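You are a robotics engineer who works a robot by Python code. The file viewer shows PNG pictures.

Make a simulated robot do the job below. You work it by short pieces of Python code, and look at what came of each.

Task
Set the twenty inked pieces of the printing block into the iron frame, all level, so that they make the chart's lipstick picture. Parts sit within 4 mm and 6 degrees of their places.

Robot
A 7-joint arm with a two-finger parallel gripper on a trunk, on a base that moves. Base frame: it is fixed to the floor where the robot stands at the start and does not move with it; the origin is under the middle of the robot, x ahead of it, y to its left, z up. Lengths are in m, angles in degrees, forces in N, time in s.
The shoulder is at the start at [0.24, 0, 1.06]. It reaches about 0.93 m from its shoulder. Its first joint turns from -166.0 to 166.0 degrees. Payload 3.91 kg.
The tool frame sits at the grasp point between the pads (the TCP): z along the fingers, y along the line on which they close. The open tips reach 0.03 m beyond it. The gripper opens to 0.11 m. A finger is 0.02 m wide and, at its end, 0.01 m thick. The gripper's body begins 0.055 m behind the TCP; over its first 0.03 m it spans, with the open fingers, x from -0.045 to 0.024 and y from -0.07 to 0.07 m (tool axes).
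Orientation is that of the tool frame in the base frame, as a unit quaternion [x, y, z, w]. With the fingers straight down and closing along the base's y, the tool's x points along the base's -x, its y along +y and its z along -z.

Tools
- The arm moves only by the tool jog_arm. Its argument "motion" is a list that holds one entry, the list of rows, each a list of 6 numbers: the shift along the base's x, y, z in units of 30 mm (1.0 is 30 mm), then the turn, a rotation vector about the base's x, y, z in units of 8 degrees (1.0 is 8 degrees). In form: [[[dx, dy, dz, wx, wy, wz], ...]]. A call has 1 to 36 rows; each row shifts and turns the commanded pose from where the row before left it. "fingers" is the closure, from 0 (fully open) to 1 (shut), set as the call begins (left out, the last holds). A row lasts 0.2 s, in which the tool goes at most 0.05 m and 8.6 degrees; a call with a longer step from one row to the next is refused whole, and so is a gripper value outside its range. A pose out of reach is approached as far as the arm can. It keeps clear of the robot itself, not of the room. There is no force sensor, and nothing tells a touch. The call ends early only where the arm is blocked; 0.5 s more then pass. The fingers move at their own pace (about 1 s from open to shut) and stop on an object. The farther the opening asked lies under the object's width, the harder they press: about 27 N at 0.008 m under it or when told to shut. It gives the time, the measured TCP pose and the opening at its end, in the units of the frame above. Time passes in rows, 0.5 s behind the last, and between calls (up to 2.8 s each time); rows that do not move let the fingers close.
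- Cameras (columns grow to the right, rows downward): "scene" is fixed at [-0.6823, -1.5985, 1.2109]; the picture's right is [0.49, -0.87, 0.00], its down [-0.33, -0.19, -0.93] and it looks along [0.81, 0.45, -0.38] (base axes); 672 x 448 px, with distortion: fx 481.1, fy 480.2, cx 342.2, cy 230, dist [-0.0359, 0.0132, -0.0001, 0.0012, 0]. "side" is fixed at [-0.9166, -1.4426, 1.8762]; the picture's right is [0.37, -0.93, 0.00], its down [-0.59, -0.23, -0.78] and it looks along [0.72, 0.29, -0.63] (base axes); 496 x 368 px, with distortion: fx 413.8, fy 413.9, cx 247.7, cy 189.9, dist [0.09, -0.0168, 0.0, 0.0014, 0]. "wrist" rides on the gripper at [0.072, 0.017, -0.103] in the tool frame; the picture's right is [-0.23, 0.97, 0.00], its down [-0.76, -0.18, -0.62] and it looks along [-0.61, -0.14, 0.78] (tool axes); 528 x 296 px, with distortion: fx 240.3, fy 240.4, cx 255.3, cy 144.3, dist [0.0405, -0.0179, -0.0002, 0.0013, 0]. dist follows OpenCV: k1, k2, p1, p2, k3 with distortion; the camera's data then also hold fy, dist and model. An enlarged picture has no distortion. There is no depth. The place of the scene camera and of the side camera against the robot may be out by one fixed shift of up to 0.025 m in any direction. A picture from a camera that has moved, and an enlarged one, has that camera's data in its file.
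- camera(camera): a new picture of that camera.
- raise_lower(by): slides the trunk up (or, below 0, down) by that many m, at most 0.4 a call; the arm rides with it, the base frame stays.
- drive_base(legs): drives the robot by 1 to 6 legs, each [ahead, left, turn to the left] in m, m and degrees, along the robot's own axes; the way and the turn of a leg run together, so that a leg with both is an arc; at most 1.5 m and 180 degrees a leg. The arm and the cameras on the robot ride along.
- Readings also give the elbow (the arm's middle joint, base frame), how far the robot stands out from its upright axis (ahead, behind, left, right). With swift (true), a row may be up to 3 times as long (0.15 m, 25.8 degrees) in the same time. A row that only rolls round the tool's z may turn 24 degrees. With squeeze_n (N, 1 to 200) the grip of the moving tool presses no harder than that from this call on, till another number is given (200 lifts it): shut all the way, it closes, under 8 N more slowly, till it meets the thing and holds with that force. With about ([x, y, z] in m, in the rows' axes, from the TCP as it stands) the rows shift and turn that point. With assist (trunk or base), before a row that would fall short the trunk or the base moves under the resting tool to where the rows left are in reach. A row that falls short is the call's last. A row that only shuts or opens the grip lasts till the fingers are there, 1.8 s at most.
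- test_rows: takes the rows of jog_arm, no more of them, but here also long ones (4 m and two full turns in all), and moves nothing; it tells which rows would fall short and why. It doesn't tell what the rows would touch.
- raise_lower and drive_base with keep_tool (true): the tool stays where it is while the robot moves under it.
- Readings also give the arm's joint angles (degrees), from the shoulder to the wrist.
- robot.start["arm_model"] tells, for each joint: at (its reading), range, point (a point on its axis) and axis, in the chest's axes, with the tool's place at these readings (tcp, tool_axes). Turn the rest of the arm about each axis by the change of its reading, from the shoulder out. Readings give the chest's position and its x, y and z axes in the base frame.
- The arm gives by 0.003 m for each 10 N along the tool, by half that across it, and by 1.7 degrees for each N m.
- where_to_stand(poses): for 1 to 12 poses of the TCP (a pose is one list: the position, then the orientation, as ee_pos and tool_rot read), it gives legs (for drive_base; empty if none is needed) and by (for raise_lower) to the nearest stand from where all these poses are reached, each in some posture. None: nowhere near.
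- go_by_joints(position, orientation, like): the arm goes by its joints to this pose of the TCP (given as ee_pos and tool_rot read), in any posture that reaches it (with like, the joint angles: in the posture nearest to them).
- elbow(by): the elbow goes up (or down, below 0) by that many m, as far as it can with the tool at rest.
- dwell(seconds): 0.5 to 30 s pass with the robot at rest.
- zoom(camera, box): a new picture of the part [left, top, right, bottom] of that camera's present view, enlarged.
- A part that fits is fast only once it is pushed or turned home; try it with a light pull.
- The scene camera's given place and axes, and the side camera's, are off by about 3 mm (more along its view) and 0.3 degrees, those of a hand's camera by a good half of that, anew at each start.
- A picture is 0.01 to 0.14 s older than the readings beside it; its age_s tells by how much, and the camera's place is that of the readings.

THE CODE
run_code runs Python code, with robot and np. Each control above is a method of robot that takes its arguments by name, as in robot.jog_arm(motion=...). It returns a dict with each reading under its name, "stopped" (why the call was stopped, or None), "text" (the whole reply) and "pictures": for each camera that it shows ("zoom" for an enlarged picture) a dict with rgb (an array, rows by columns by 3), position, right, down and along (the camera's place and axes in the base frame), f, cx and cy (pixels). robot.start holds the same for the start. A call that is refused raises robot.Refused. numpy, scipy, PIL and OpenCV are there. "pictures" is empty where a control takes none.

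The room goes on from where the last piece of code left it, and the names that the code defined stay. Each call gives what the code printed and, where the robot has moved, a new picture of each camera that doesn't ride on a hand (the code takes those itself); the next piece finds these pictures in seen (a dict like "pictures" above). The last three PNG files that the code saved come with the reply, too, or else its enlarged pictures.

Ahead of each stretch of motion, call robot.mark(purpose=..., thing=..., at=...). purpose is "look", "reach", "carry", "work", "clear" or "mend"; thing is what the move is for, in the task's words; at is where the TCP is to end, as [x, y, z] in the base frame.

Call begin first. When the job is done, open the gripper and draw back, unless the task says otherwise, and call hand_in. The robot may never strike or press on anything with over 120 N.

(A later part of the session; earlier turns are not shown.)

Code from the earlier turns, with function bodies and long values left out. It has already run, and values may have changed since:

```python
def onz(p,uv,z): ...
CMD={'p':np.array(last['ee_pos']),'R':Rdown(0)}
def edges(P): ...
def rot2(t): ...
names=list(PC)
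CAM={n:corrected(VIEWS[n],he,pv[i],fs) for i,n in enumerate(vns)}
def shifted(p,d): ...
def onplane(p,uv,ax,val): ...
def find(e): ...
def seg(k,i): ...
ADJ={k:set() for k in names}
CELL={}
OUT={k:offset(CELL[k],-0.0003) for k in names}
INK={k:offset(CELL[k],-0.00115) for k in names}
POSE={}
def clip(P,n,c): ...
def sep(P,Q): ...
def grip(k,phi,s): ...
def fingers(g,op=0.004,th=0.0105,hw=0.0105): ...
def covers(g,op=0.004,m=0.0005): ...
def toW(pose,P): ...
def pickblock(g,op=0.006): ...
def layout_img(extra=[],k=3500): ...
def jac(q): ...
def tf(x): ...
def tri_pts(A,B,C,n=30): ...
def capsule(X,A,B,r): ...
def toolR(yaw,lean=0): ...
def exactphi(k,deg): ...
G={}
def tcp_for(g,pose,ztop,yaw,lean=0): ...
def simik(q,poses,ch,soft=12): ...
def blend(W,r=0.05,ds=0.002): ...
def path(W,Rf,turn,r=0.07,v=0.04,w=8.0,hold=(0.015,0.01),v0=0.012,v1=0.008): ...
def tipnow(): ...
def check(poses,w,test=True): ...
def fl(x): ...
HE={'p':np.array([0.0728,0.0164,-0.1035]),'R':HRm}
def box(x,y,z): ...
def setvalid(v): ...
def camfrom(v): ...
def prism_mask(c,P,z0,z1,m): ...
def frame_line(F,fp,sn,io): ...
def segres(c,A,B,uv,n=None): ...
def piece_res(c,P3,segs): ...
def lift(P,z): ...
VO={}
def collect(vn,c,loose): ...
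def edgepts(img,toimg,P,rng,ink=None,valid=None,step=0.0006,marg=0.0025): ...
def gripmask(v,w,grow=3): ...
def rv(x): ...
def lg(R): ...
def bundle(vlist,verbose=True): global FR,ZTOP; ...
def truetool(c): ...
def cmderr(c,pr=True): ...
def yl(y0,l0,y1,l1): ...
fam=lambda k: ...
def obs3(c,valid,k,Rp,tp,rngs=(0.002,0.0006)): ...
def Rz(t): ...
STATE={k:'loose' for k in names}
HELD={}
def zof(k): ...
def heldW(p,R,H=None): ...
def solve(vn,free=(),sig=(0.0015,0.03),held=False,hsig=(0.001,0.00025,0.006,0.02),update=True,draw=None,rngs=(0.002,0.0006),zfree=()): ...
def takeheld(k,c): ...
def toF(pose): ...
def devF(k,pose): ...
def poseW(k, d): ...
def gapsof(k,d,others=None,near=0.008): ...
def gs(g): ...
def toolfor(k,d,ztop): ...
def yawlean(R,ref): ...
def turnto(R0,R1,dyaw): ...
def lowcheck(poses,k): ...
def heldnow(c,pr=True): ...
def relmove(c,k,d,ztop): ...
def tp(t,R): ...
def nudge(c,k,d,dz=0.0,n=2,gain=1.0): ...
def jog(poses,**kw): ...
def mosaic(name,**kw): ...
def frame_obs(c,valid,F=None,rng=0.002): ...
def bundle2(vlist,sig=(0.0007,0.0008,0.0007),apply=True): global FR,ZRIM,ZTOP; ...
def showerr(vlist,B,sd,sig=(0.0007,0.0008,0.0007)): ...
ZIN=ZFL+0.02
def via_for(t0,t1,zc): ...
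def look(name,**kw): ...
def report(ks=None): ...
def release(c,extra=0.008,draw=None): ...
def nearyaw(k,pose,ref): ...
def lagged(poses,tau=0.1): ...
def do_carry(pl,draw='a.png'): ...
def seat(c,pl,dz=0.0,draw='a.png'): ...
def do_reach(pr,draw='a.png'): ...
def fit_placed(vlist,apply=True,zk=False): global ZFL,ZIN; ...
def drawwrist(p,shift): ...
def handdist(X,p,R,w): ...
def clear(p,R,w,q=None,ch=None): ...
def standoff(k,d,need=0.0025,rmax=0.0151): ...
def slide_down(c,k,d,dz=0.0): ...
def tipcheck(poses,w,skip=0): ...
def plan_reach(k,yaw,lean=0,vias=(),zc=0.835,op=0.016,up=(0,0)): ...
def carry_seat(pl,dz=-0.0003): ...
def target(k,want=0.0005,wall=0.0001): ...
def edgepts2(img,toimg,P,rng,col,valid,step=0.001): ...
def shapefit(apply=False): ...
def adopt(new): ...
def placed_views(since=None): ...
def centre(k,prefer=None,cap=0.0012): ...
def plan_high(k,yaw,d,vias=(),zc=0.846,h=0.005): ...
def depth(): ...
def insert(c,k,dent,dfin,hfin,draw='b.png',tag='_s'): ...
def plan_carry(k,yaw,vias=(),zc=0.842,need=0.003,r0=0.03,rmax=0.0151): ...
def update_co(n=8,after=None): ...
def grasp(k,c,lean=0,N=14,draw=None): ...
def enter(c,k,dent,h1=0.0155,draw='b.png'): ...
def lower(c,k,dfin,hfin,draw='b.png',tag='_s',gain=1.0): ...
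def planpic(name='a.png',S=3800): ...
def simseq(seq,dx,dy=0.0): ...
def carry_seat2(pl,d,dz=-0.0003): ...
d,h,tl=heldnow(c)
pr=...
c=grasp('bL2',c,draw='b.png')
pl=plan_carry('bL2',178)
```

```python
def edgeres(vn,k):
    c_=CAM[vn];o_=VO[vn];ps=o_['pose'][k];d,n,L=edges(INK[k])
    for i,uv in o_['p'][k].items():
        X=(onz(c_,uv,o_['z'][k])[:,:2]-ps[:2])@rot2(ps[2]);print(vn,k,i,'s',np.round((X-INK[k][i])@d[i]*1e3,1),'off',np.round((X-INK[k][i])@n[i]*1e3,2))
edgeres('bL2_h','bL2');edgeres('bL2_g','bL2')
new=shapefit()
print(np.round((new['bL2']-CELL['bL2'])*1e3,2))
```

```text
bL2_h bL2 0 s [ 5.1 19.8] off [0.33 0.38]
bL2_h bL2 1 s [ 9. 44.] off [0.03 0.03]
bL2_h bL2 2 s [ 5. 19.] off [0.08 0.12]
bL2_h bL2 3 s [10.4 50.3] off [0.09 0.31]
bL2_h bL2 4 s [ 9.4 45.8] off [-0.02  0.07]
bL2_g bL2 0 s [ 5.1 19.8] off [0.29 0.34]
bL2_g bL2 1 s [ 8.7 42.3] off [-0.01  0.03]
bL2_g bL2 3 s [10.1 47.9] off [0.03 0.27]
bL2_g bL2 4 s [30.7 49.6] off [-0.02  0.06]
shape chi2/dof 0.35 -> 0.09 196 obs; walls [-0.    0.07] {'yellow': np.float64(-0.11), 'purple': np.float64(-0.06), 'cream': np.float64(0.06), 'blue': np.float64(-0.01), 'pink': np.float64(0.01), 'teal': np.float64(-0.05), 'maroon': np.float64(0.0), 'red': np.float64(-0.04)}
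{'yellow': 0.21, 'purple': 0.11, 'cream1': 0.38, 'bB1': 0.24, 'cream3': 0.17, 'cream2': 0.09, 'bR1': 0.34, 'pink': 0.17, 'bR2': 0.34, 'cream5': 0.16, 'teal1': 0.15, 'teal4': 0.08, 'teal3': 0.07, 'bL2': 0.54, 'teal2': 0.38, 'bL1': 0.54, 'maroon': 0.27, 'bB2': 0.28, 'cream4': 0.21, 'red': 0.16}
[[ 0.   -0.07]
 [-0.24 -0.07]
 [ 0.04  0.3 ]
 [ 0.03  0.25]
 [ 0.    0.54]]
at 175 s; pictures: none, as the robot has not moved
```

```python
adopt(new)
Hs=dict(HELD);_=solve('bL1_r',free=['bL1','cream4','pink'],sig=(0.0006,0.01))
c=solve('bL2_g',free=['bL2'],sig=(0.001,0.02));takeheld('bL2',c)
report(['bL1','cream4','pink'])
update_co(after='bL1_h')
def withco(poses): return [(p+HE['co'],R) for p,R in poses]
def plan_carry(k,yaw,vias=(),zc=0.842,need=0.003,r0=0.03,rmax=0.0151,d=None,o=None,h=0.003):
    d=target(k) if d is None else d
    if o is None: m,o=standoff(k,d,need,rmax)
    else: o=np.array(o);m=min(gapsof(k,d+np.r_[o,0],near=None).values())
    print(k,'target',np.round(d[:2]*1e3,2),'%.2f'%np.degrees(d[2]),gs(gapsof(k,d)),'| standoff',np.round(o*1e3,1),'gap %.1f'%(m*1e3))
    p1,R1=toolfor(k,d+np.r_[o,0],ZIN+h);R1=rv(-HE['cr'])@R1;t1=p1+0.03*R1[:,2]-HE['co'];y1=yawlean(R1,yaw);t0=tipnow();z2=max(zc,t1[2]+0.03)
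    W=[t0,np.r_[t0[:2],zc]]+[np.r_[v_,zc] for v_ in vias]+[np.r_[t1[:2],z2],t1]
    poses=path(W,turnto(CMD['R'],R1,y1-CMD['yaw']),abs(y1-CMD['yaw']),r=[r0]+[0.06]*len(vias)+[0.018],hold=(0.028,z2-t1[2]-0.004),v1=0.004)
    cl,ok=check(poses,G[k]['w']);lc=min(lowcheck(withco(poses),k),lowcheck(withco(lagged(poses)),k))
    fc=[j for j in names if STATE[j]=='placed' and any(sep(toW(toF(poseW(k,d+np.r_[o*s_,0])),f),toW(toF(POSE[j]),OUT[j]))<0.0008 for s_ in(0,1) for f in fingers(G[k],0.004*(1-s_)))]
    print('fingers over',fc)
    return dict(k=k,d=d,poses=poses,y1=y1,low=True,ok=ok and cl>0.006 and lc>0.0016 and m>0.002 and not fc)
pl=plan_carry('bL2',178,need=0.0028,rmax=0.031);print(pl['ok'])
```

```text
bL1_r cam d [-0.01  0.24 -0.55] sd [0.22 0.17 0.16] [-0.01 -0.   -0.05] | bR1:4(0.2) pink:3(0.1) bL1:4(0.4) bB2:1(0.3) cream4:4(0.1) rightin:1(0.0) leftin:1(0.8) leftout:1(0.9) bottomin:1(0.2)
   pink moved mm [ 0.04 -0.09] deg 0.06 bias -0.01 dz -0.00 sd [0.2  0.19]
   bL1 moved mm [-0.23  0.05] deg 0.17 bias -0.06 dz -0.00 sd [0.18 0.1 ]
   cream4 moved mm [-0.08 -0.  ] deg 0.07 bias 0.04 dz 0.00 sd [0.18 0.12]
bL2_g cam d [-0.3   0.1  -0.25] sd [0.32 0.38 0.32] [-0.01  0.01  0.02] | bR2:5(0.3) bL2:4(0.2)
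   bL2 moved mm [-0.22 -0.01] deg -0.09 bias 0.04 dz 0.00 sd [0.32 0.31]
grip depth mm 8.40 grip centre off mm [-0.25 -0.18  0.  ]
  bL1     dev [-0.62 -0.46] deg -0.02 L:0.28 pink:1.91 cream4:0.21
  cream4  dev [-0.55 -0.61] deg 0.36 L:0.24 yellow:1.27 pink:1.04 teal1:0.94 bL1:0.21
  pink    dev [0.44 0.35] deg -0.12 yellow:0.36 cream1:0.47 teal1:1.33 bL1:1.91 cream4:1.04
co [ 1.34  0.05 -0.12] [0.02 0.04 0.03]
bL2 target [-0.81 -0.7 ] 0.00 L:0.09 B:0.34 bL1:0.80 | standoff [29.9  2.1] gap 2.4
rows 14 clear 91 mm body at row 5 end 144 q end [-73.  85. 111. 135. 109.  79. -63.] margins [ 91.  36.  36.  10.  55.  31. 108.] max step 8.0
every row is in reach
held piece clear 2.5 mm of rim
held piece clear 2.5 mm of rim
fingers over []
True
at 175 s; pictures: scene, side
```

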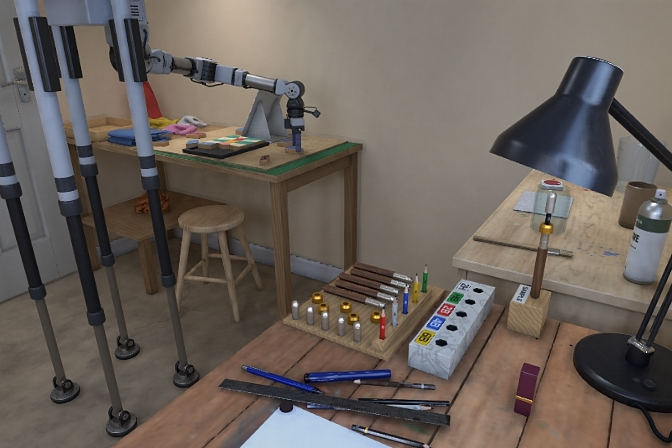

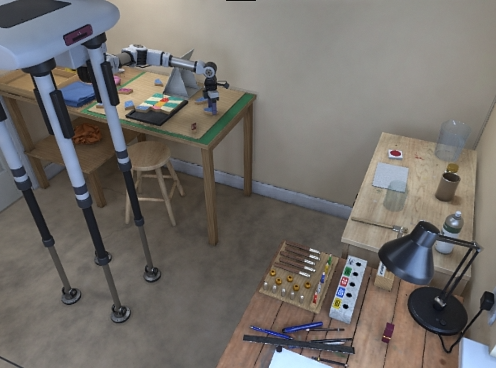

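```python
HE['co']=np.array([0.00145,0.0005,-0.0003])
pl=plan_carry('bL2',178,o=[0.0299,0.0021]);assert pl['ok']
c=do_carry(pl)
```

```text
bL2 target [-0.81 -0.7 ] 0.00 L:0.09 B:0.34 bL1:0.80 | standoff [29.9  2.1] gap 2.4
rows 14 clear 91 mm body at row 5 end 144 q end [-72.  85. 111. 135. 109.  79. -63.] margins [ 91.  36.  36.  10.  55.  31. 108.] max step 8.0
every row is in reach
held piece clear 2.5 mm of rim
held piece clear 2.5 mm of rim
fingers over []
t 178.1 n 14 p [ 0.7348 -0.1829  0.8224] err mm [0.9 0.2 1.2] deg [ 0.2   0.05 -0.12] w 0.0616 q [-71.9, 86.1, 111.2, 135.3, 108.0, 78.4, -63.7] elb [0.5627, 0.123, 1.111] ch [0.3209, -0.2079, 1.1488] None
bL2_p cam d [ 0.39 -0.48 -0.68] sd [0.2  0.21 0.12] [-0.01 -0.01  0.01] | bR1:3(0.1) bL1:4(0.3) cream4:2(0.1) held:4(0.1) rightin:1(0.6) rightout:1(0.4) leftout:1(0.4) bottomin:1(0.6) bottomout:1(1.0)
  in-hand change mm [0.   0.03 0.01] deg [-0.07  0.01 -0.03] sd [0.14 0.18 0.24] bias 0.02
tip true-cmd mm [ 1.3  -0.17  0.08] rot deg [ 0.14  0.06 -0.04]
  held bL2 dev a,b mm [29.79  1.34] deg -0.10 above seat mm 3.41 tilt [0.14 0.09] gaps B:2.38 bL1:3.37
at 178 s; pictures: scene, side, a.png
```

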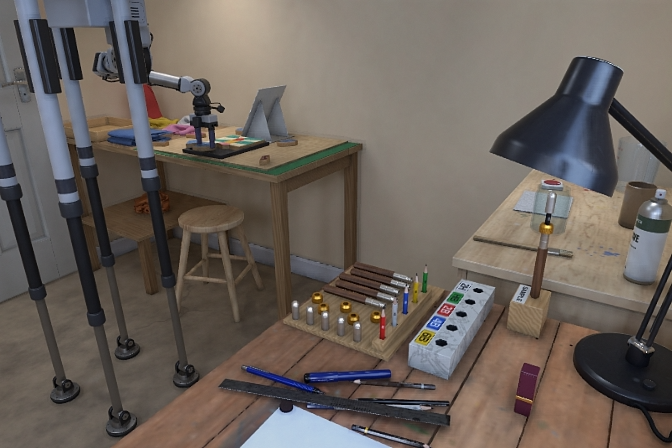

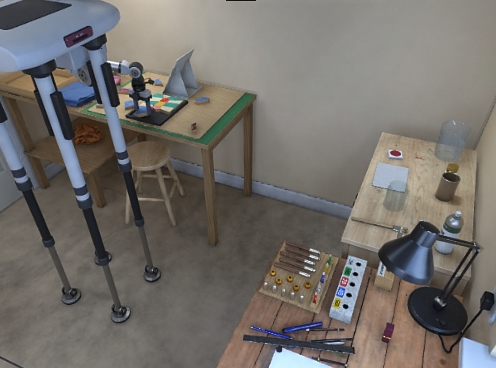

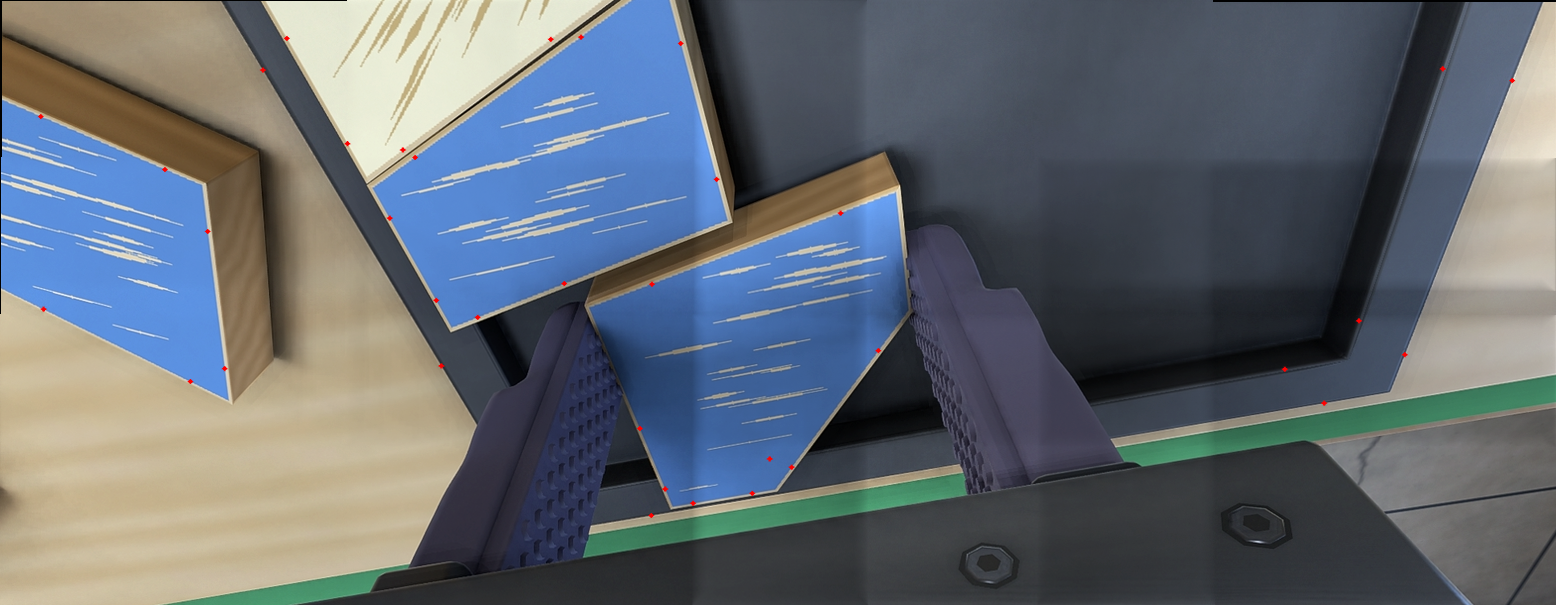

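```python
def slide_long(c,k,d,dz=-0.0002,draw='b.png',hmid=0.0016):
    t1,R1=relmove(c,k,d,ZIN+dz);t0=tipnow();mid=np.r_[t1[:2],min(t0[2],t1[2]+hmid)];e=lg(R1@CMD['R'].T);L=np.linalg.norm(mid-t0)
    fr=[0.22,0.52,0.77,0.93,1]
    P=[tp(t0+(mid-t0)*a,rv(e*min(1,a*1.5))@CMD['R']) for a in fr]+[tp(t1,R1)];print('move mm',np.round((t1-t0)*1e3,2),'deg',np.round(np.degrees(e),2))
    jog(P);CMD['yaw']=yawlean(R1,CMD['yaw'])
    c=look(k+'_s',held=True,free=[j for j in ADJ[k] if STATE[j]=='placed'],sig=(0.0007,0.008),draw=draw);cmderr(c);heldnow(c);return c
c=slide_long(c,'bL2',np.array([-0.0006,-0.0006,0]))
```

```text
move mm [-0.71 30.43 -3.58] deg [-0.14 -0.09  0.1 ]
t 179.5 n 6 p [ 0.7357 -0.1531  0.8186] err mm [ 2.6 -0.6  1. ] deg [ 0.23  0.25 -0.11] w 0.0616 q [-76.5, 87.4, 112.0, 134.6, 107.5, 76.5, -58.5] elb [0.5371, 0.1336, 1.1205] ch [0.3209, -0.2081, 1.1488] None
bL2_s cam d [-0.61  0.5  -0.45] sd [0.21 0.22 0.17] [ 0.06  0.01 -0.01] | bR1:3(0.1) bL1:3(0.2) cream4:2(0.1) held:4(0.1) rightin:1(0.6) leftout:1(0.4) bottomin:1(0.3) bottomout:1(0.8)
  in-hand change mm [0.02 0.01 0.01] deg [-0.04  0.01 -0.02] sd [0.14 0.18 0.24] bias 0.01
   bL1 moved mm [ 0.02 -0.1 ] deg -0.01 bias -0.06 dz -0.00 sd [0.16 0.12]
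tip true-cmd mm [ 1.48 -0.21  0.8 ] rot deg [ 0.28  0.22 -0.07]
  held bL2 dev a,b mm [-0.54 -0.38] deg -0.05 above seat mm 0.56 tilt [0.15 0.19] gaps L:0.33 B:0.66 bL1:0.44
at 180 s; pictures: scene, side, b.png
```

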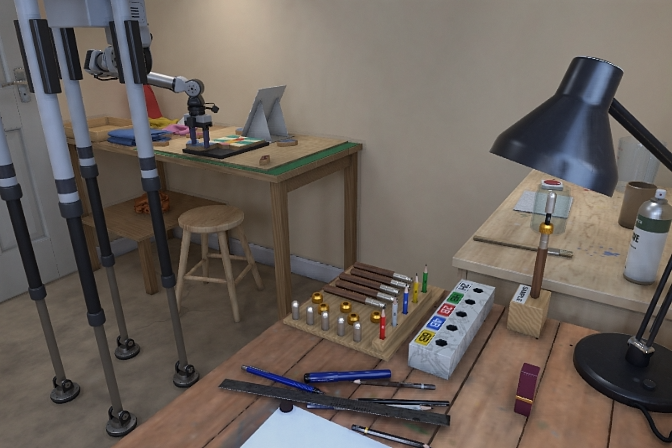

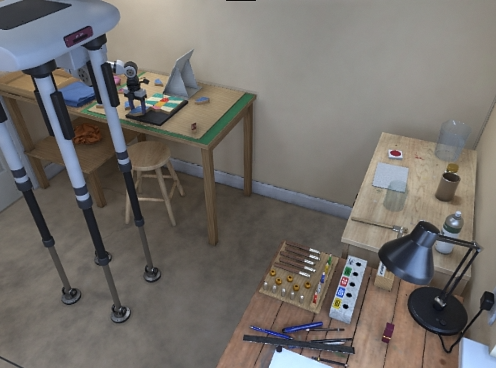

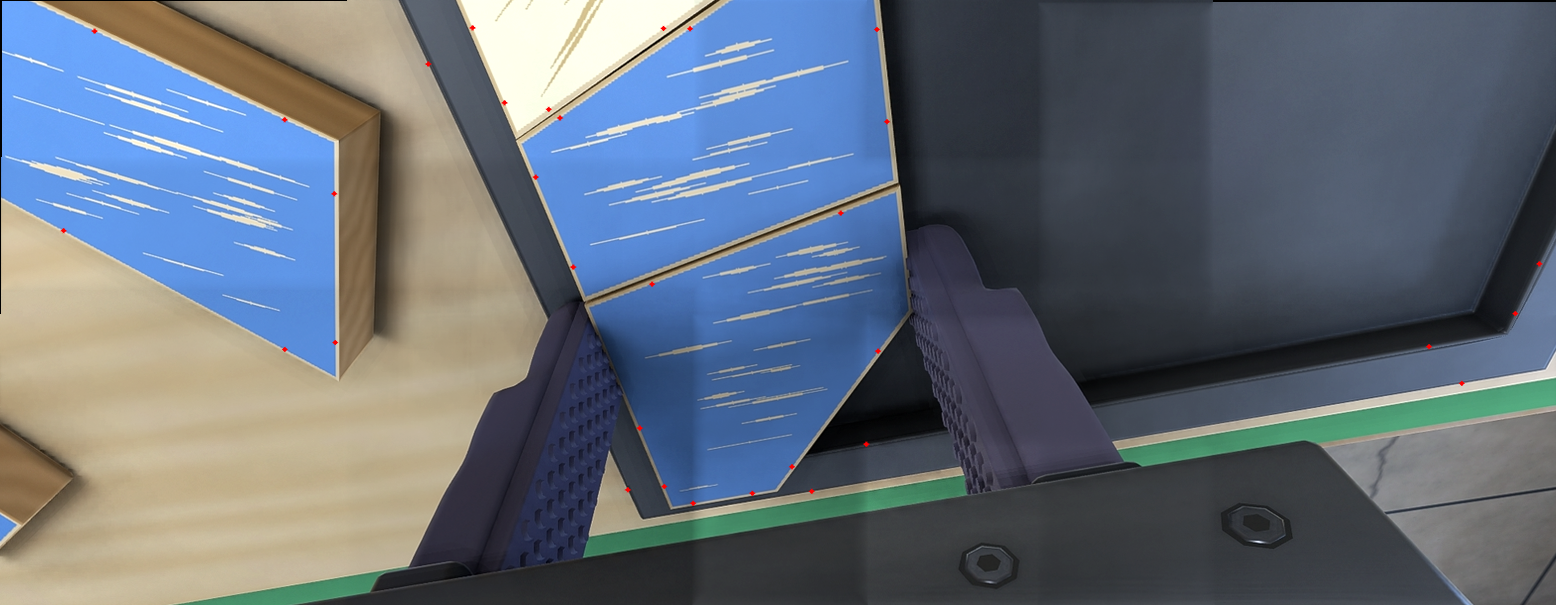

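```python
c=release(c,draw='a.png')
update_co(after='bL1_h')
print(G['bB1'])
pr=plan_reach('bB1',218,vias=[(0.92,-0.07)]);print(pr['ok'])
pr2=plan_reach('bB1',218);print(pr2['ok'])
```

```text
opened 0.0706 t 180.3
bL2_r cam d [-0.16  0.13 -0.38] sd [0.19 0.19 0.16] [ 0.01  0.02 -0.04] | bR1:3(0.3) bL2:5(0.2) bL1:4(0.2) cream4:2(0.2) rightin:1(0.5) leftout:1(0.4) bottomin:1(0.3) bottomout:1(0.9)
   bL2 moved mm [ 0.19 -0.03] deg 0.07 bias -0.03 dz -0.00 sd [0.12 0.11]
  bL2     dev [-0.52 -0.2 ] deg 0.02 L:0.38 B:0.83 bL1:0.16
co [ 1.33  0.02 -0.08] [0.03 0.04 0.02]
{'k': 'bB1', 'phi': np.float64(1.3723784798325336), 's': -0.006, 'u': array([0.1971, 0.9804]), 'v': array([-0.9804,  0.1971]), 'w': np.float64(0.038304415942682316), 'c': array([-0.0172, -0.1129]), 'T': ['wedge', 'wedge'], 'W': [np.float64(11.368505211016064), np.float64(11.368505211016064)], 'I': [(np.float64(0.003500000000000003), np.float64(0.003500000000000003)), (np.float64(0.003499999999999996), np.float64(0.003499999999999996))], 'ov': np.float64(-6.938893903907228e-18), 'com': np.float64(0.003499999999999996), 'D': 0.008}
rows 14 clear 47 mm wall at row 12 end 47 q end [-31.  83.  96.  35.  89.  81. -42.] margins [ 87.  34.  37.  11.  59.  33. 113.] max step 13.0
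every row is in reach
yaw 178 -> 218 tips clear 3.9 mm of bL2
True
rows 14 clear 41 mm fing at row 8 end 47 q end [-31.  83.  96.  35.  89.  81. -42.] margins [ 87.  34.  37.  11.  59.  33. 113.] max step 13.0
every row is in reach
yaw 178 -> 218 tips clear 3.9 mm of bL2
True
at 180 s; pictures: scene, side, a.png
```

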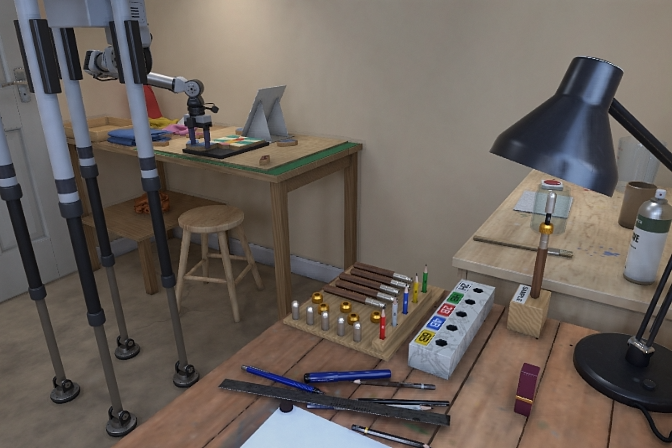

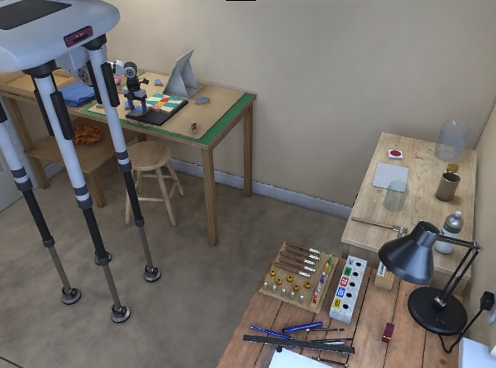

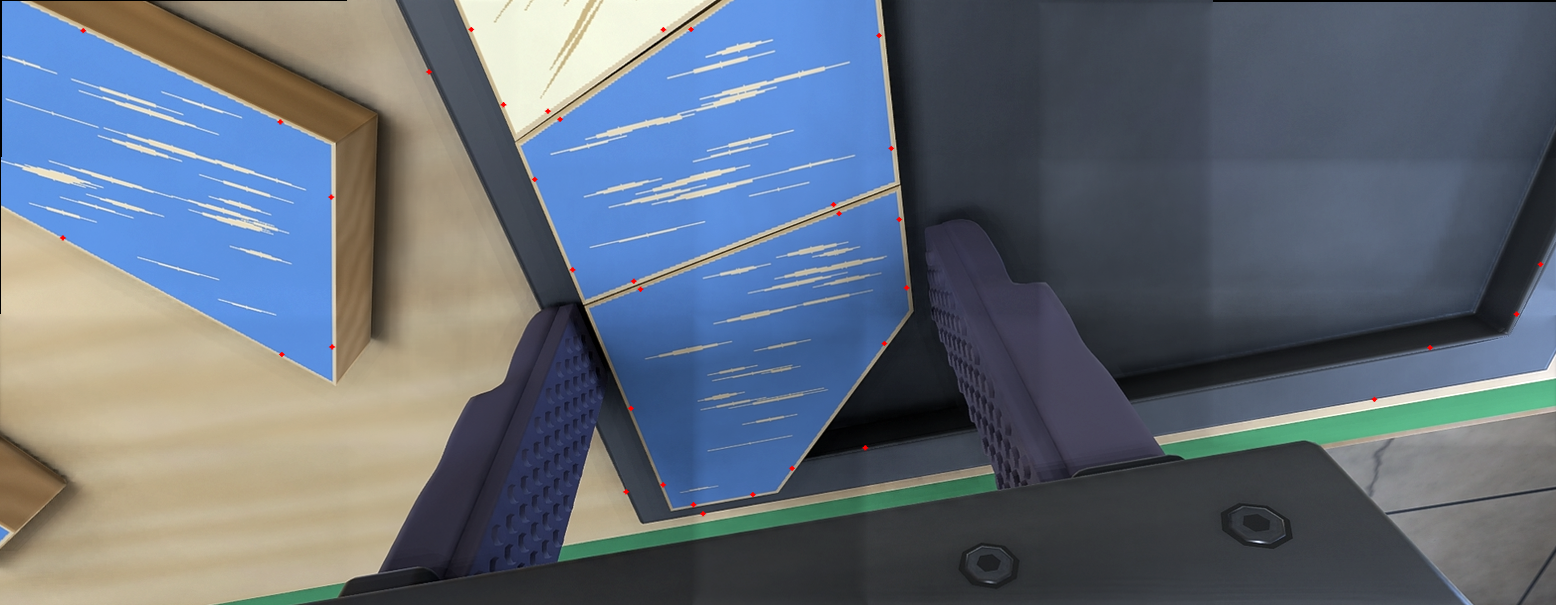

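```python
c=do_reach(pr2)
```

```text
t 183.5 n 14 p [ 1.1047 -0.0459  0.8402] err mm [1.7 1.2 0. ] deg [-0.04  0.11  0.06] w 0.0547 q [-29.7, 83.4, 96.8, 32.7, 87.8, 80.8, -41.3] elb [0.7495, -0.0603, 1.1013] ch [0.3209, -0.2079, 1.1486] None
bB1_h cam d [ 0.22  0.32 -0.01] sd [0.43 0.36 0.35] [ 0.01 -0.01 -0.04] | purple:3(0.4) bB1:4(0.4)
   bB1 moved mm [-0.02  0.25] deg 0.07 bias -0.00 dz -0.00 sd [0.37 0.34]
tip true-cmd mm [1.56 1.31 0.06] rot deg [-0.02  0.03  0.01]
at 184 s; pictures: scene, side, a.png
```

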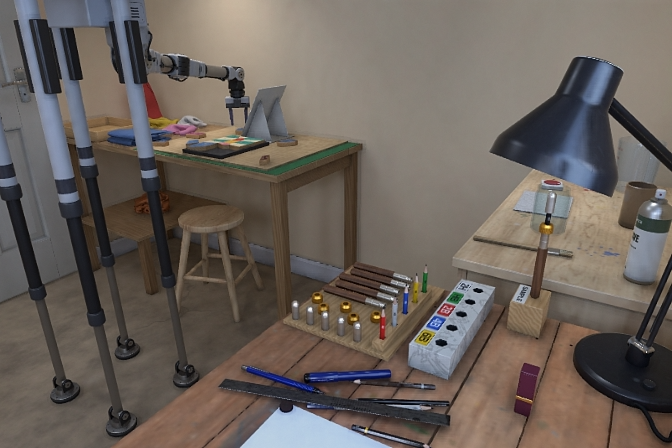

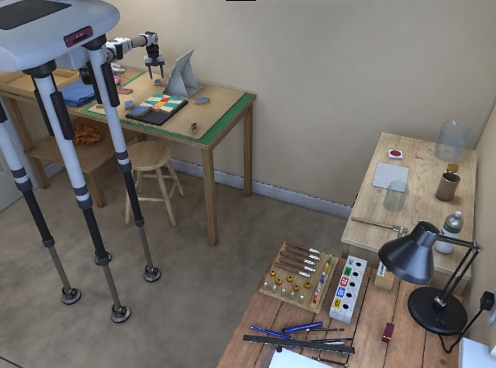

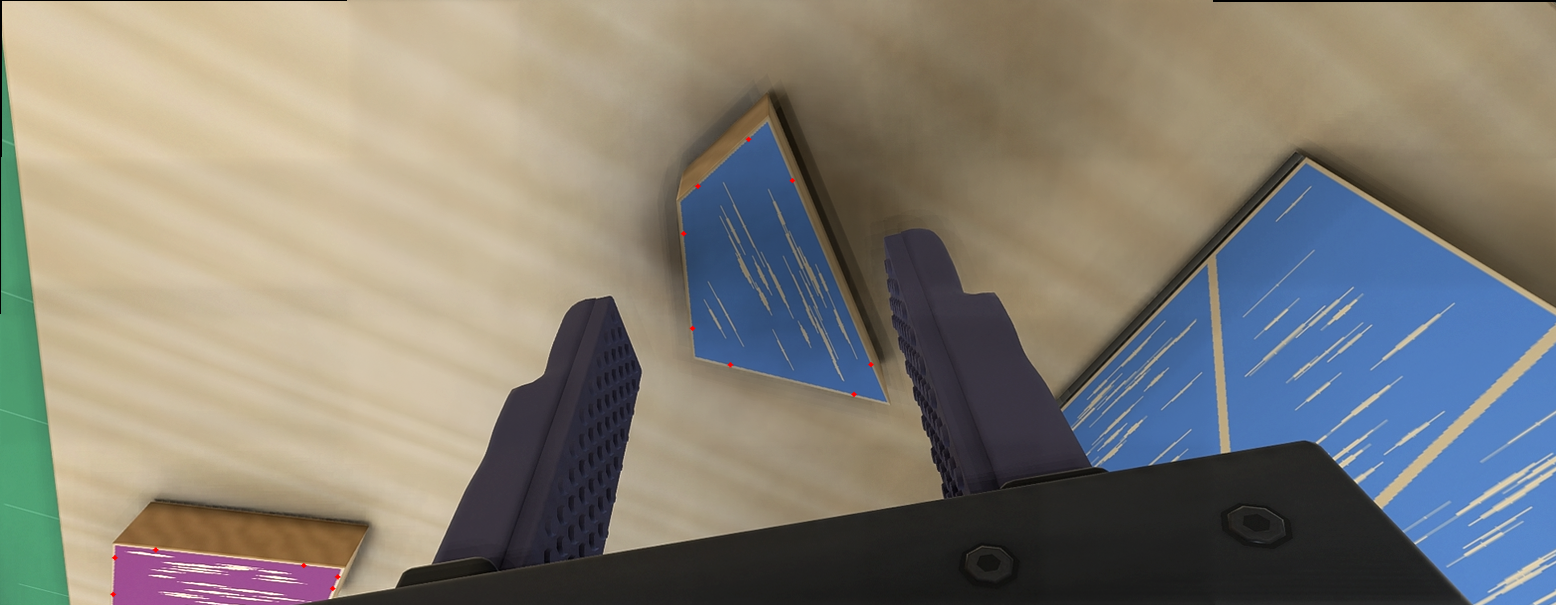

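```python
print({k:(G[k]['T'],np.round(G[k]['W'],1).tolist()) for k in names})
c=grasp('bB1',c,draw='a.png')
```

```text
{'yellow': (['flat', 'flat'], [0, 0]), 'purple': (['flat', 'flat'], [0, 0]), 'cream1': (['flat', 'flat'], [0, 0]), 'bB1': (['wedge', 'wedge'], [11.4, 11.4]), 'cream3': (['vertex', 'flat'], [0, 0]), 'cream2': (['flat', 'flat'], [0, 0]), 'bR1': (['flat', 'flat'], [0, 0]), 'pink': (['vertex', 'flat'], [0, 0]), 'bR2': (['wedge', 'wedge'], [10.5, 10.5]), 'cream5': (['flat', 'flat'], [0, 0]), 'teal1': (['flat', 'flat'], [0, 0]), 'teal4': (['wedge', 'wedge'], [10.5, 10.5]), 'teal3': (['wedge', 'wedge'], [4.7, 4.7]), 'bL2': (['flat', 'flat'], [0, 0]), 'teal2': (['flat', 'flat'], [0, 0]), 'bL1': (['flat', 'flat'], [0, 0]), 'maroon': (['flat', 'flat'], [0, 0]), 'bB2': (['flat', 'vertex'], [0, 0]), 'cream4': (['vertex', 'flat'], [0, 0]), 'red': (['flat', 'flat'], [0, 0])}
finger room 114.6 mm to purple
t 186.0 n 1 p [ 1.1035 -0.048   0.8112] err mm [ 2.  -0.5 -0.7] deg [ 0.    0.   -0.01] w 0.0376 q [-28.7, 81.0, 97.3, 30.7, 88.4, 78.6, -40.4] elb [0.7501, -0.0715, 1.0844] ch [0.3209, -0.2079, 1.1486] None
width read 37.6, piece 38.3
bB1_g cam d [-0.04  0.05  0.02] sd [0.49 0.49 0.43] [ 0. -0. -0.] | bB1:4(0.4)
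   bB1 moved mm [ 0.58 -0.88] deg 0.00 bias -0.05 dz -0.00 sd [0.56 0.53]
tip true-cmd mm [ 1.5  -0.54 -0.32] rot deg [ 0.01  0.02 -0.07]
grip depth mm 8.65 grip centre off mm [ 0.61  0.06 -0.  ]
at 186 s; pictures: scene, side, a.png
```

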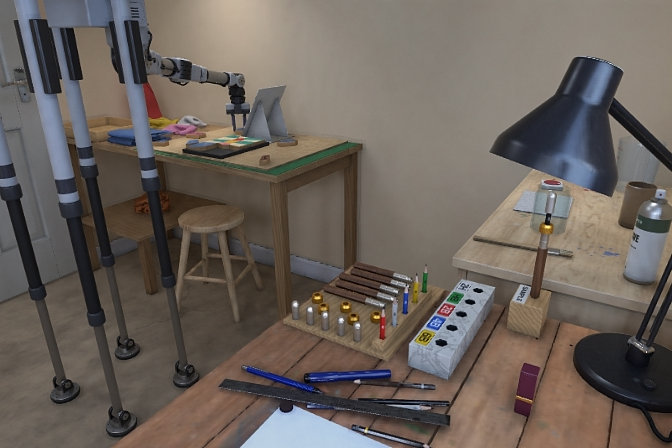

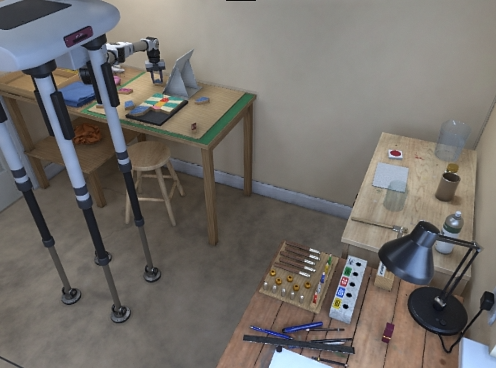

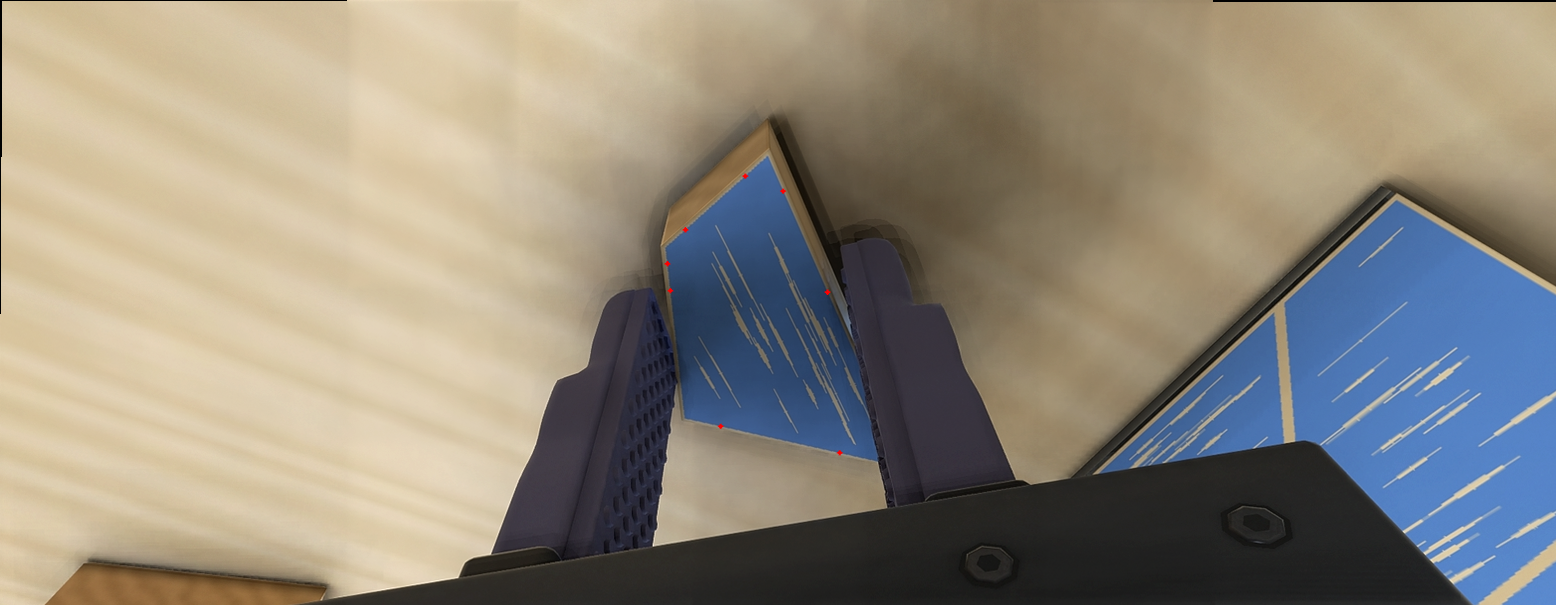

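```python
HE['co']=np.array([0.0014,0.0001,0.0001])
pl=plan_carry('bB1',76,need=0.0034,vias=[(0.92,-0.08)]);print(pl['ok'])
pl2=plan_carry('bB1',76,need=0.0034);print(pl2['ok'])
```

```text
bB1 target [-0.3 -0.7] 0.00 B:0.34 bL2:1.09 | standoff [6.2 3.3] gap 3.6
rows 22 clear 48 mm wall at row 1 end 211 q end [-69.  89. 115. 140. 110.  75.  30.] margins [ 92.  31.  32.   5.  54.  33. 130.] max step 11.0
every row is in reach
held piece clear 3.6 mm of bL2
held piece clear 3.0 mm of bL2
fingers over []
True
bB1 target [-0.3 -0.7] 0.00 B:0.34 bL2:1.09 | standoff [6.2 3.3] gap 3.6
rows 22 clear 34 mm fing at row 7 end 211 q end [-69.  90. 115. 140. 110.  75.  30.] margins [ 93.  31.  32.   5.  54.  33. 130.] max step 11.0
every row is in reach
held piece clear 3.6 mm of bL2
held piece clear 3.1 mm of bL2
fingers over []
True
at 186 s; pictures: scene, side
```

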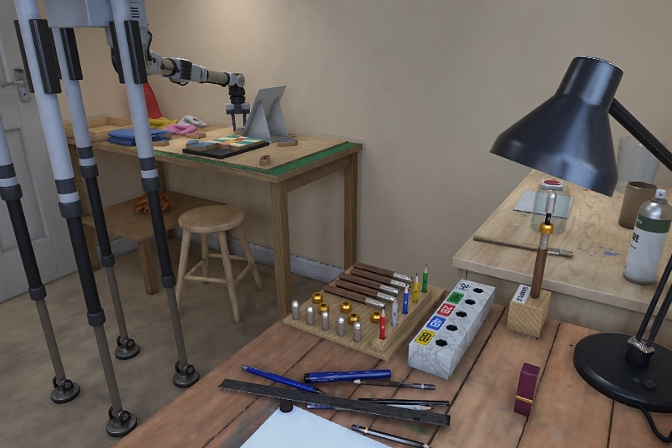

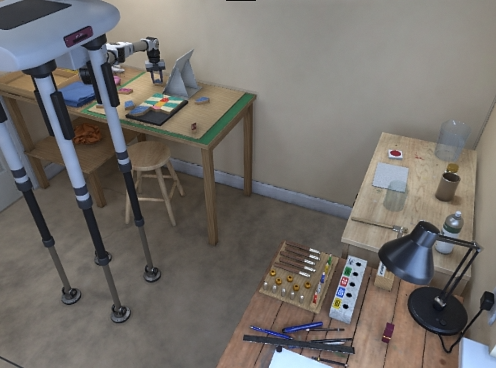

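```python
def heldpts(poses,k):
    return np.concatenate([lift(OUT[k],-0.02)@heldW(p,R)[0].T+heldW(p,R)[1] for p,R in poses])
X=heldpts(pl['poses']+lagged(pl['poses']),'bB1');print('min y beyond x=.96',X[X[:,0]>0.96][:,1].min())
assert X[X[:,0]>0.96][:,1].min()>-0.125
c=do_carry(pl)
```

```text
min y beyond x=.96 -0.10126869752348674
t 190.9 n 22 p [ 0.7083 -0.2035  0.8206] err mm [1.7 0.5 0.1] deg [0.04 0.23 0.17] w 0.0375 q [-69.5, 88.4, 114.3, 139.7, 109.9, 75.9, 30.5] elb [0.572, 0.1167, 1.1266] ch [0.3198, -0.2078, 1.1497] None
bB1_p cam d [-0.14 -0.21  0.19] sd [0.28 0.24 0.31] [ 0.02 -0.03 -0.02] | yellow:4(0.2) cream1:4(0.2) pink:5(0.2) teal1:3(0.2) bL2:1(0.1) teal2:2(0.2) cream4:2(0.1) red:5(0.2) held:4(0.3)
  in-hand change mm [-0.02 -0.01 -0.01] deg [0.   0.05 0.03] sd [0.16 0.11 0.24] bias -0.05
tip true-cmd mm [1.44 0.09 0.46] rot deg [0.06 0.19 0.15]
  held bB1 dev a,b mm [5.89 2.65] deg 0.16 above seat mm 3.36 tilt [0.08 0.14] gaps B:3.57 bL2:3.59
at 191 s; pictures: scene, side, a.png
```

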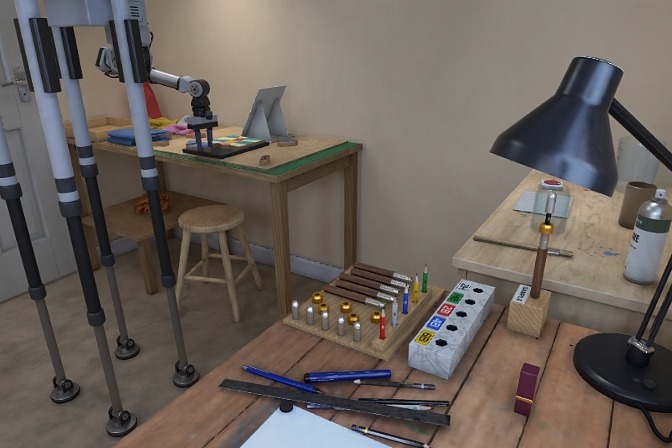

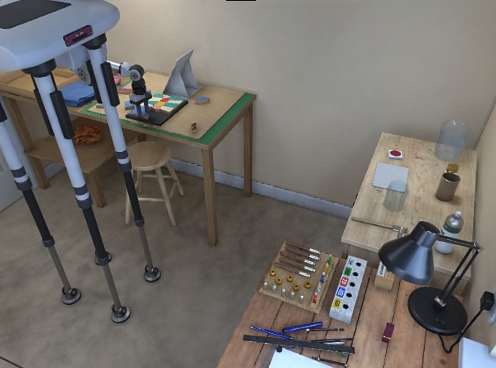

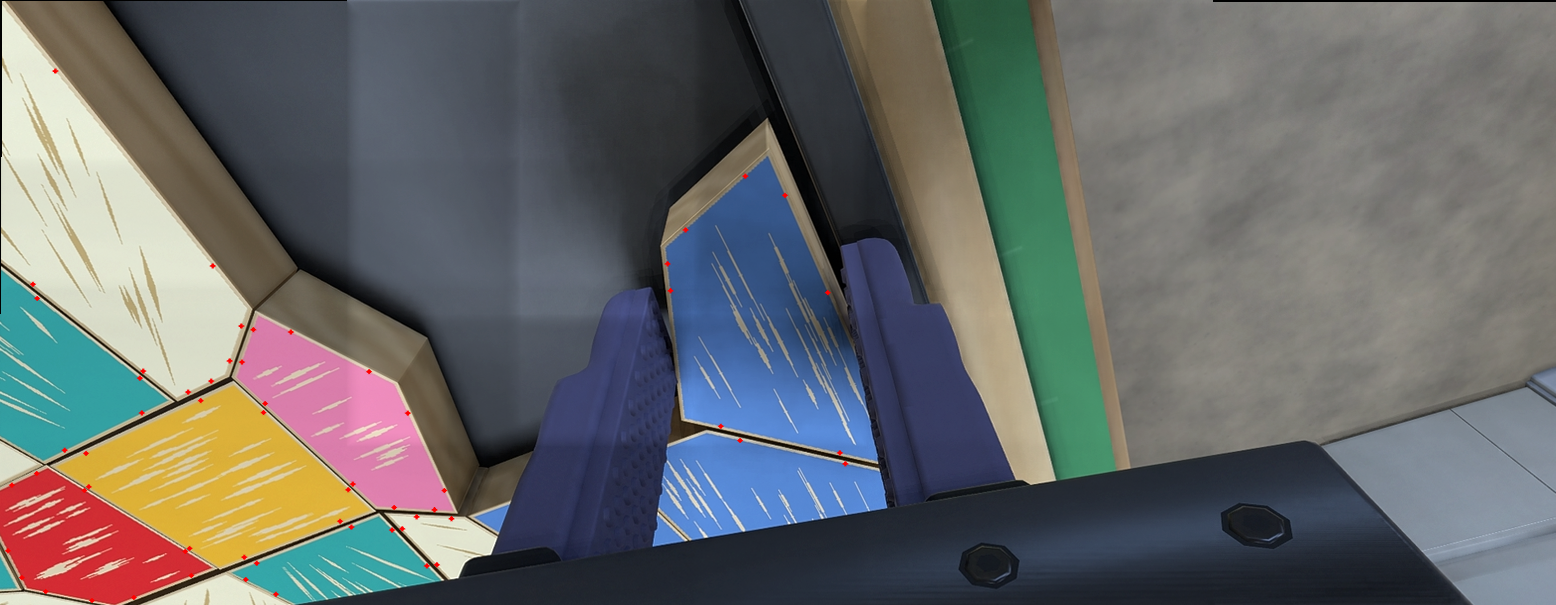

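```python
def seat2(c,k,d,dz=-0.0003,draw='b.png'):
    print('aim',gs(gapsof(k,d)));slide_down(c,k,d,dz);c=look(k+'_s',held=True,free=[j for j in ADJ[k] if STATE[j]=='placed'],sig=(0.0005,0.008),draw=draw);cmderr(c);heldnow(c);return c
c=seat2(c,'bB1',np.array([-0.0006,-0.00085,0]))
```

```text
aim B:0.19 bL2:0.96
move mm [-3.24  6.61 -3.65] deg [-0.08 -0.14 -0.16]
t 192.1 n 4 p [ 0.7066 -0.1973  0.8189] err mm [3.3 0.  2. ] deg [0.18 0.12 0.24] w 0.0375 q [-70.6, 88.6, 115.2, 140.0, 110.8, 75.3, 31.4] elb [0.571, 0.1211, 1.1272] ch [0.3196, -0.2077, 1.1498] None
bB1_s cam d [-0.6  -0.19 -0.37] sd [0.3  0.25 0.32] [ 0.02  0.02 -0.04] | yellow:4(0.2) cream1:4(0.2) pink:5(0.3) teal1:3(0.2) teal2:2(0.3) cream4:3(0.2) red:3(0.3) held:4(0.1)
  in-hand change mm [-0.04  0.   -0.02] deg [-0.01 -0.04  0.03] sd [0.16 0.11 0.24] bias -0.05
tip true-cmd mm [ 2.3  -0.03  1.2 ] rot deg [0.2  0.13 0.16]
  held bB1 dev a,b mm [-0.52  0.  ] deg 0.04 above seat mm 0.43 tilt [ 0.11 -0.05] gaps B:1.02 bL2:0.47
at 192 s; pictures: scene, side, b.png
```

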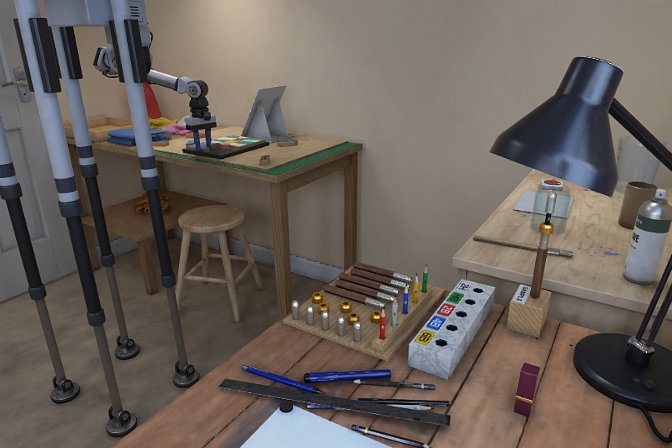

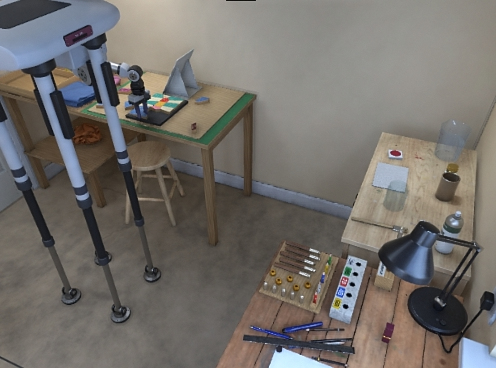

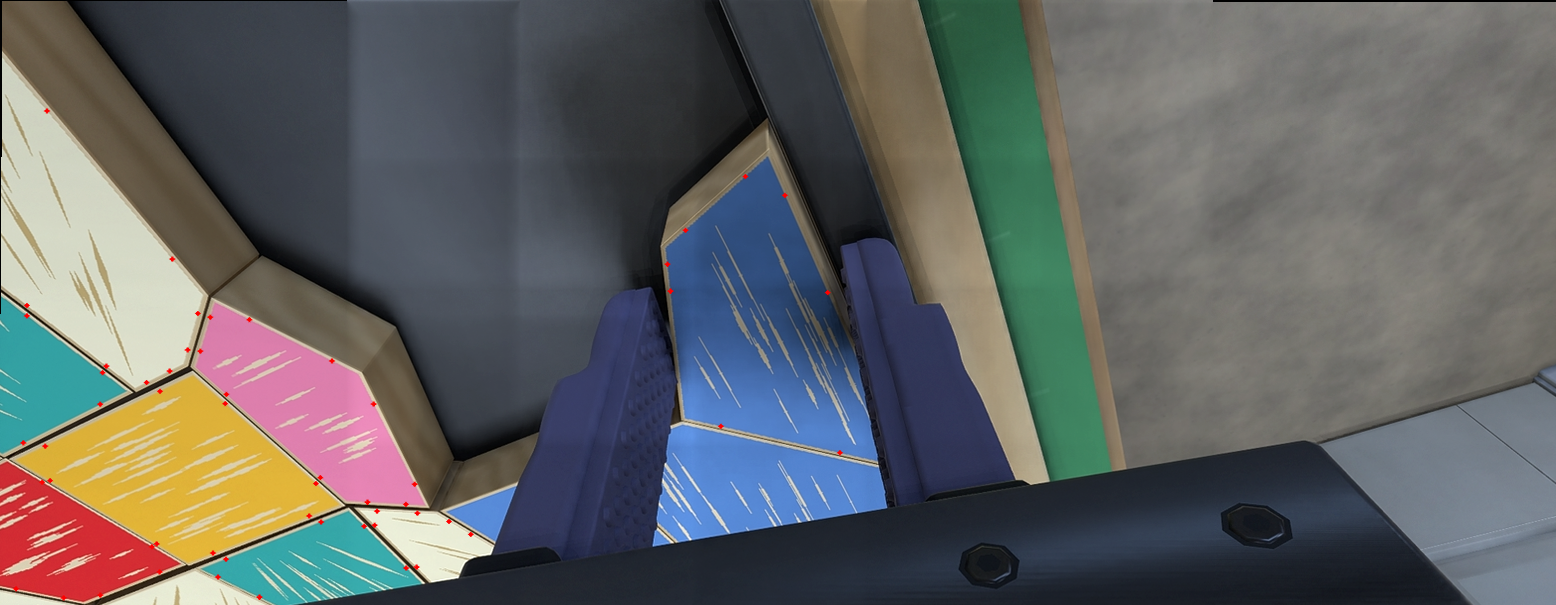

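```python
c=release(c,draw='a.png')
update_co(after='bL1_h')
pr=plan_reach('bB2',159);print(pr['ok'])
```

```text
opened 0.0464 t 192.9
bB1_r cam d [ 0.02  0.28 -0.64] sd [0.27 0.23 0.3 ] [ 0.02  0.04 -0.03] | yellow:4(0.2) cream1:4(0.3) bB1:4(0.5) pink:5(0.3) teal1:3(0.2) bL2:2(0.2) teal2:2(0.4) cream4:2(0.2) red:3(0.2)
   bB1 moved mm [-0.05  0.22] deg -0.04 bias 0.06 dz 0.00 sd [0.21 0.19]
  bB1     dev [-0.74 -0.05] deg -0.00 B:0.98 bL2:0.33
co [ 1.48 -0.01 -0.01] [0.02 0.05 0.02]
rows 13 clear 170 mm body at row 4 end 272 q end [-100.   91.  107.  119.   98.   75.    1.] margins [ 64.  31.  35.   4.  56.  38. 140.] max step 5.0
every row is in reach
yaw 76 -> 159 tips clear 1.9 mm of bB1
True
at 193 s; pictures: scene, side, a.png
```

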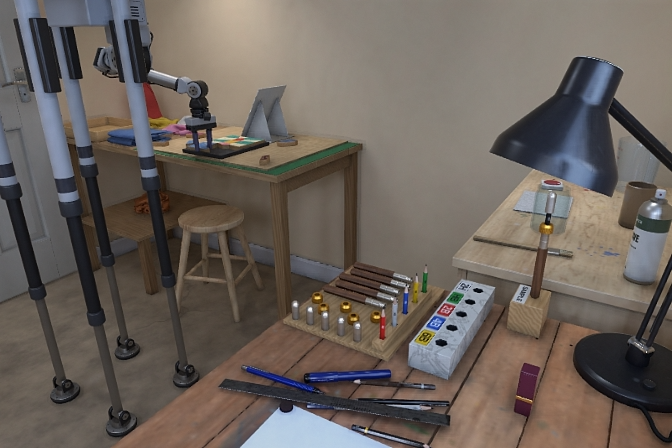

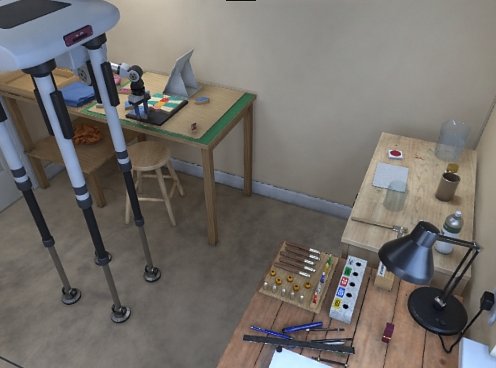

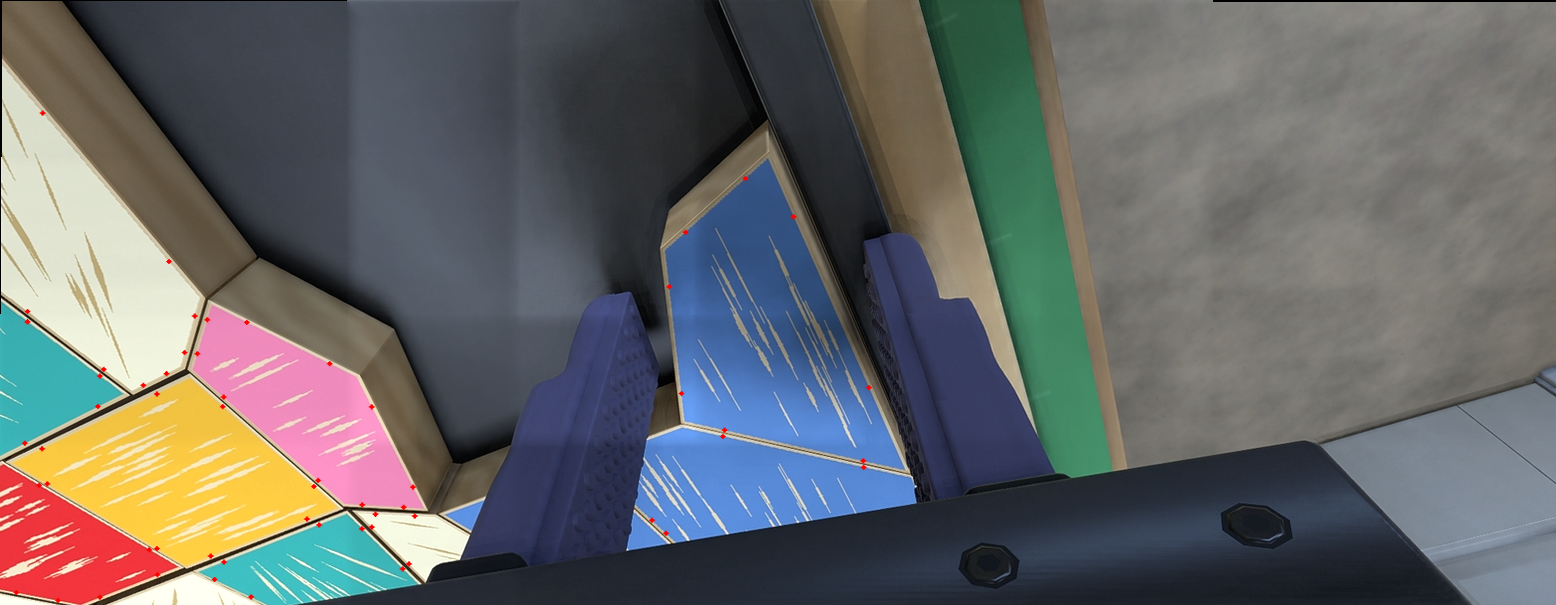

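```python
c=do_reach(pr)
assert len(VO['bB2_h']['p']['bB2'])>=3
c=grasp('bB2',c,draw='b.png')
pl=plan_carry('bB2',268,need=0.0034);print(pl['ok'])
```

```text
t 196.1 n 13 p [0.7322 0.0684 0.8392] err mm [ 1.7  0.1 -1. ] deg [0.13 0.09 0.14] w 0.0576 q [-99.5, 90.7, 106.8, 118.5, 97.6, 74.9, 1.0] elb [0.3934, 0.1534, 1.1432] ch [0.3205, -0.2077, 1.1493] None
bB2_h cam d [-0.03 -0.06  0.07] sd [0.48 0.48 0.47] [-0.  0.  0.] | bB2:4(0.3)
   bB2 moved mm [0.29 0.52] deg 0.20 bias -0.06 dz -0.00 sd [0.54 0.53]
tip true-cmd mm [ 1.29  0.08 -0.54] rot deg [0.16 0.01 0.16]
finger room 81.1 mm to bR1
t 198.6 n 1 p [0.7322 0.0694 0.8112] err mm [ 2.8  0.6 -0.8] deg [ 0.13  0.09 -0.06] w 0.0403 q [-98.7, 88.7, 109.9, 117.0, 100.6, 73.0, 0.8] elb [0.4008, 0.1521, 1.1297] ch [0.3205, -0.2077, 1.1491] None
width read 40.3, piece 41.4
bB2_g cam d [-0.02 -0.02  0.07] sd [0.49 0.49 0.46] [-0.  0.  0.] | bB2:4(0.2)
   bB2 moved mm [0.27 0.26] deg 0.03 bias -0.04 dz -0.00 sd [0.55 0.54]
tip true-cmd mm [ 2.43  0.04 -0.37] rot deg [ 0.15  0.08 -0.08]
grip depth mm 8.56 grip centre off mm [-0.81  0.04  0.  ]
bB2 target [ 0.2 -0.7] 0.00 B:0.34 bB1:1.31 | standoff [1.8 3.6] gap 3.9
rows 18 clear 179 mm fing at row 7 end 216 q end [ -67.   72.  108.  139.  115.   92. -163.] margins [64. 31. 39.  5. 49. 22.  8.] max step 12.0
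every row is in reach
held piece clear 4.0 mm of rim
held piece clear 3.5 mm of bB1
fingers over []
True
at 199 s; pictures: scene, side, a.png, b.png
```

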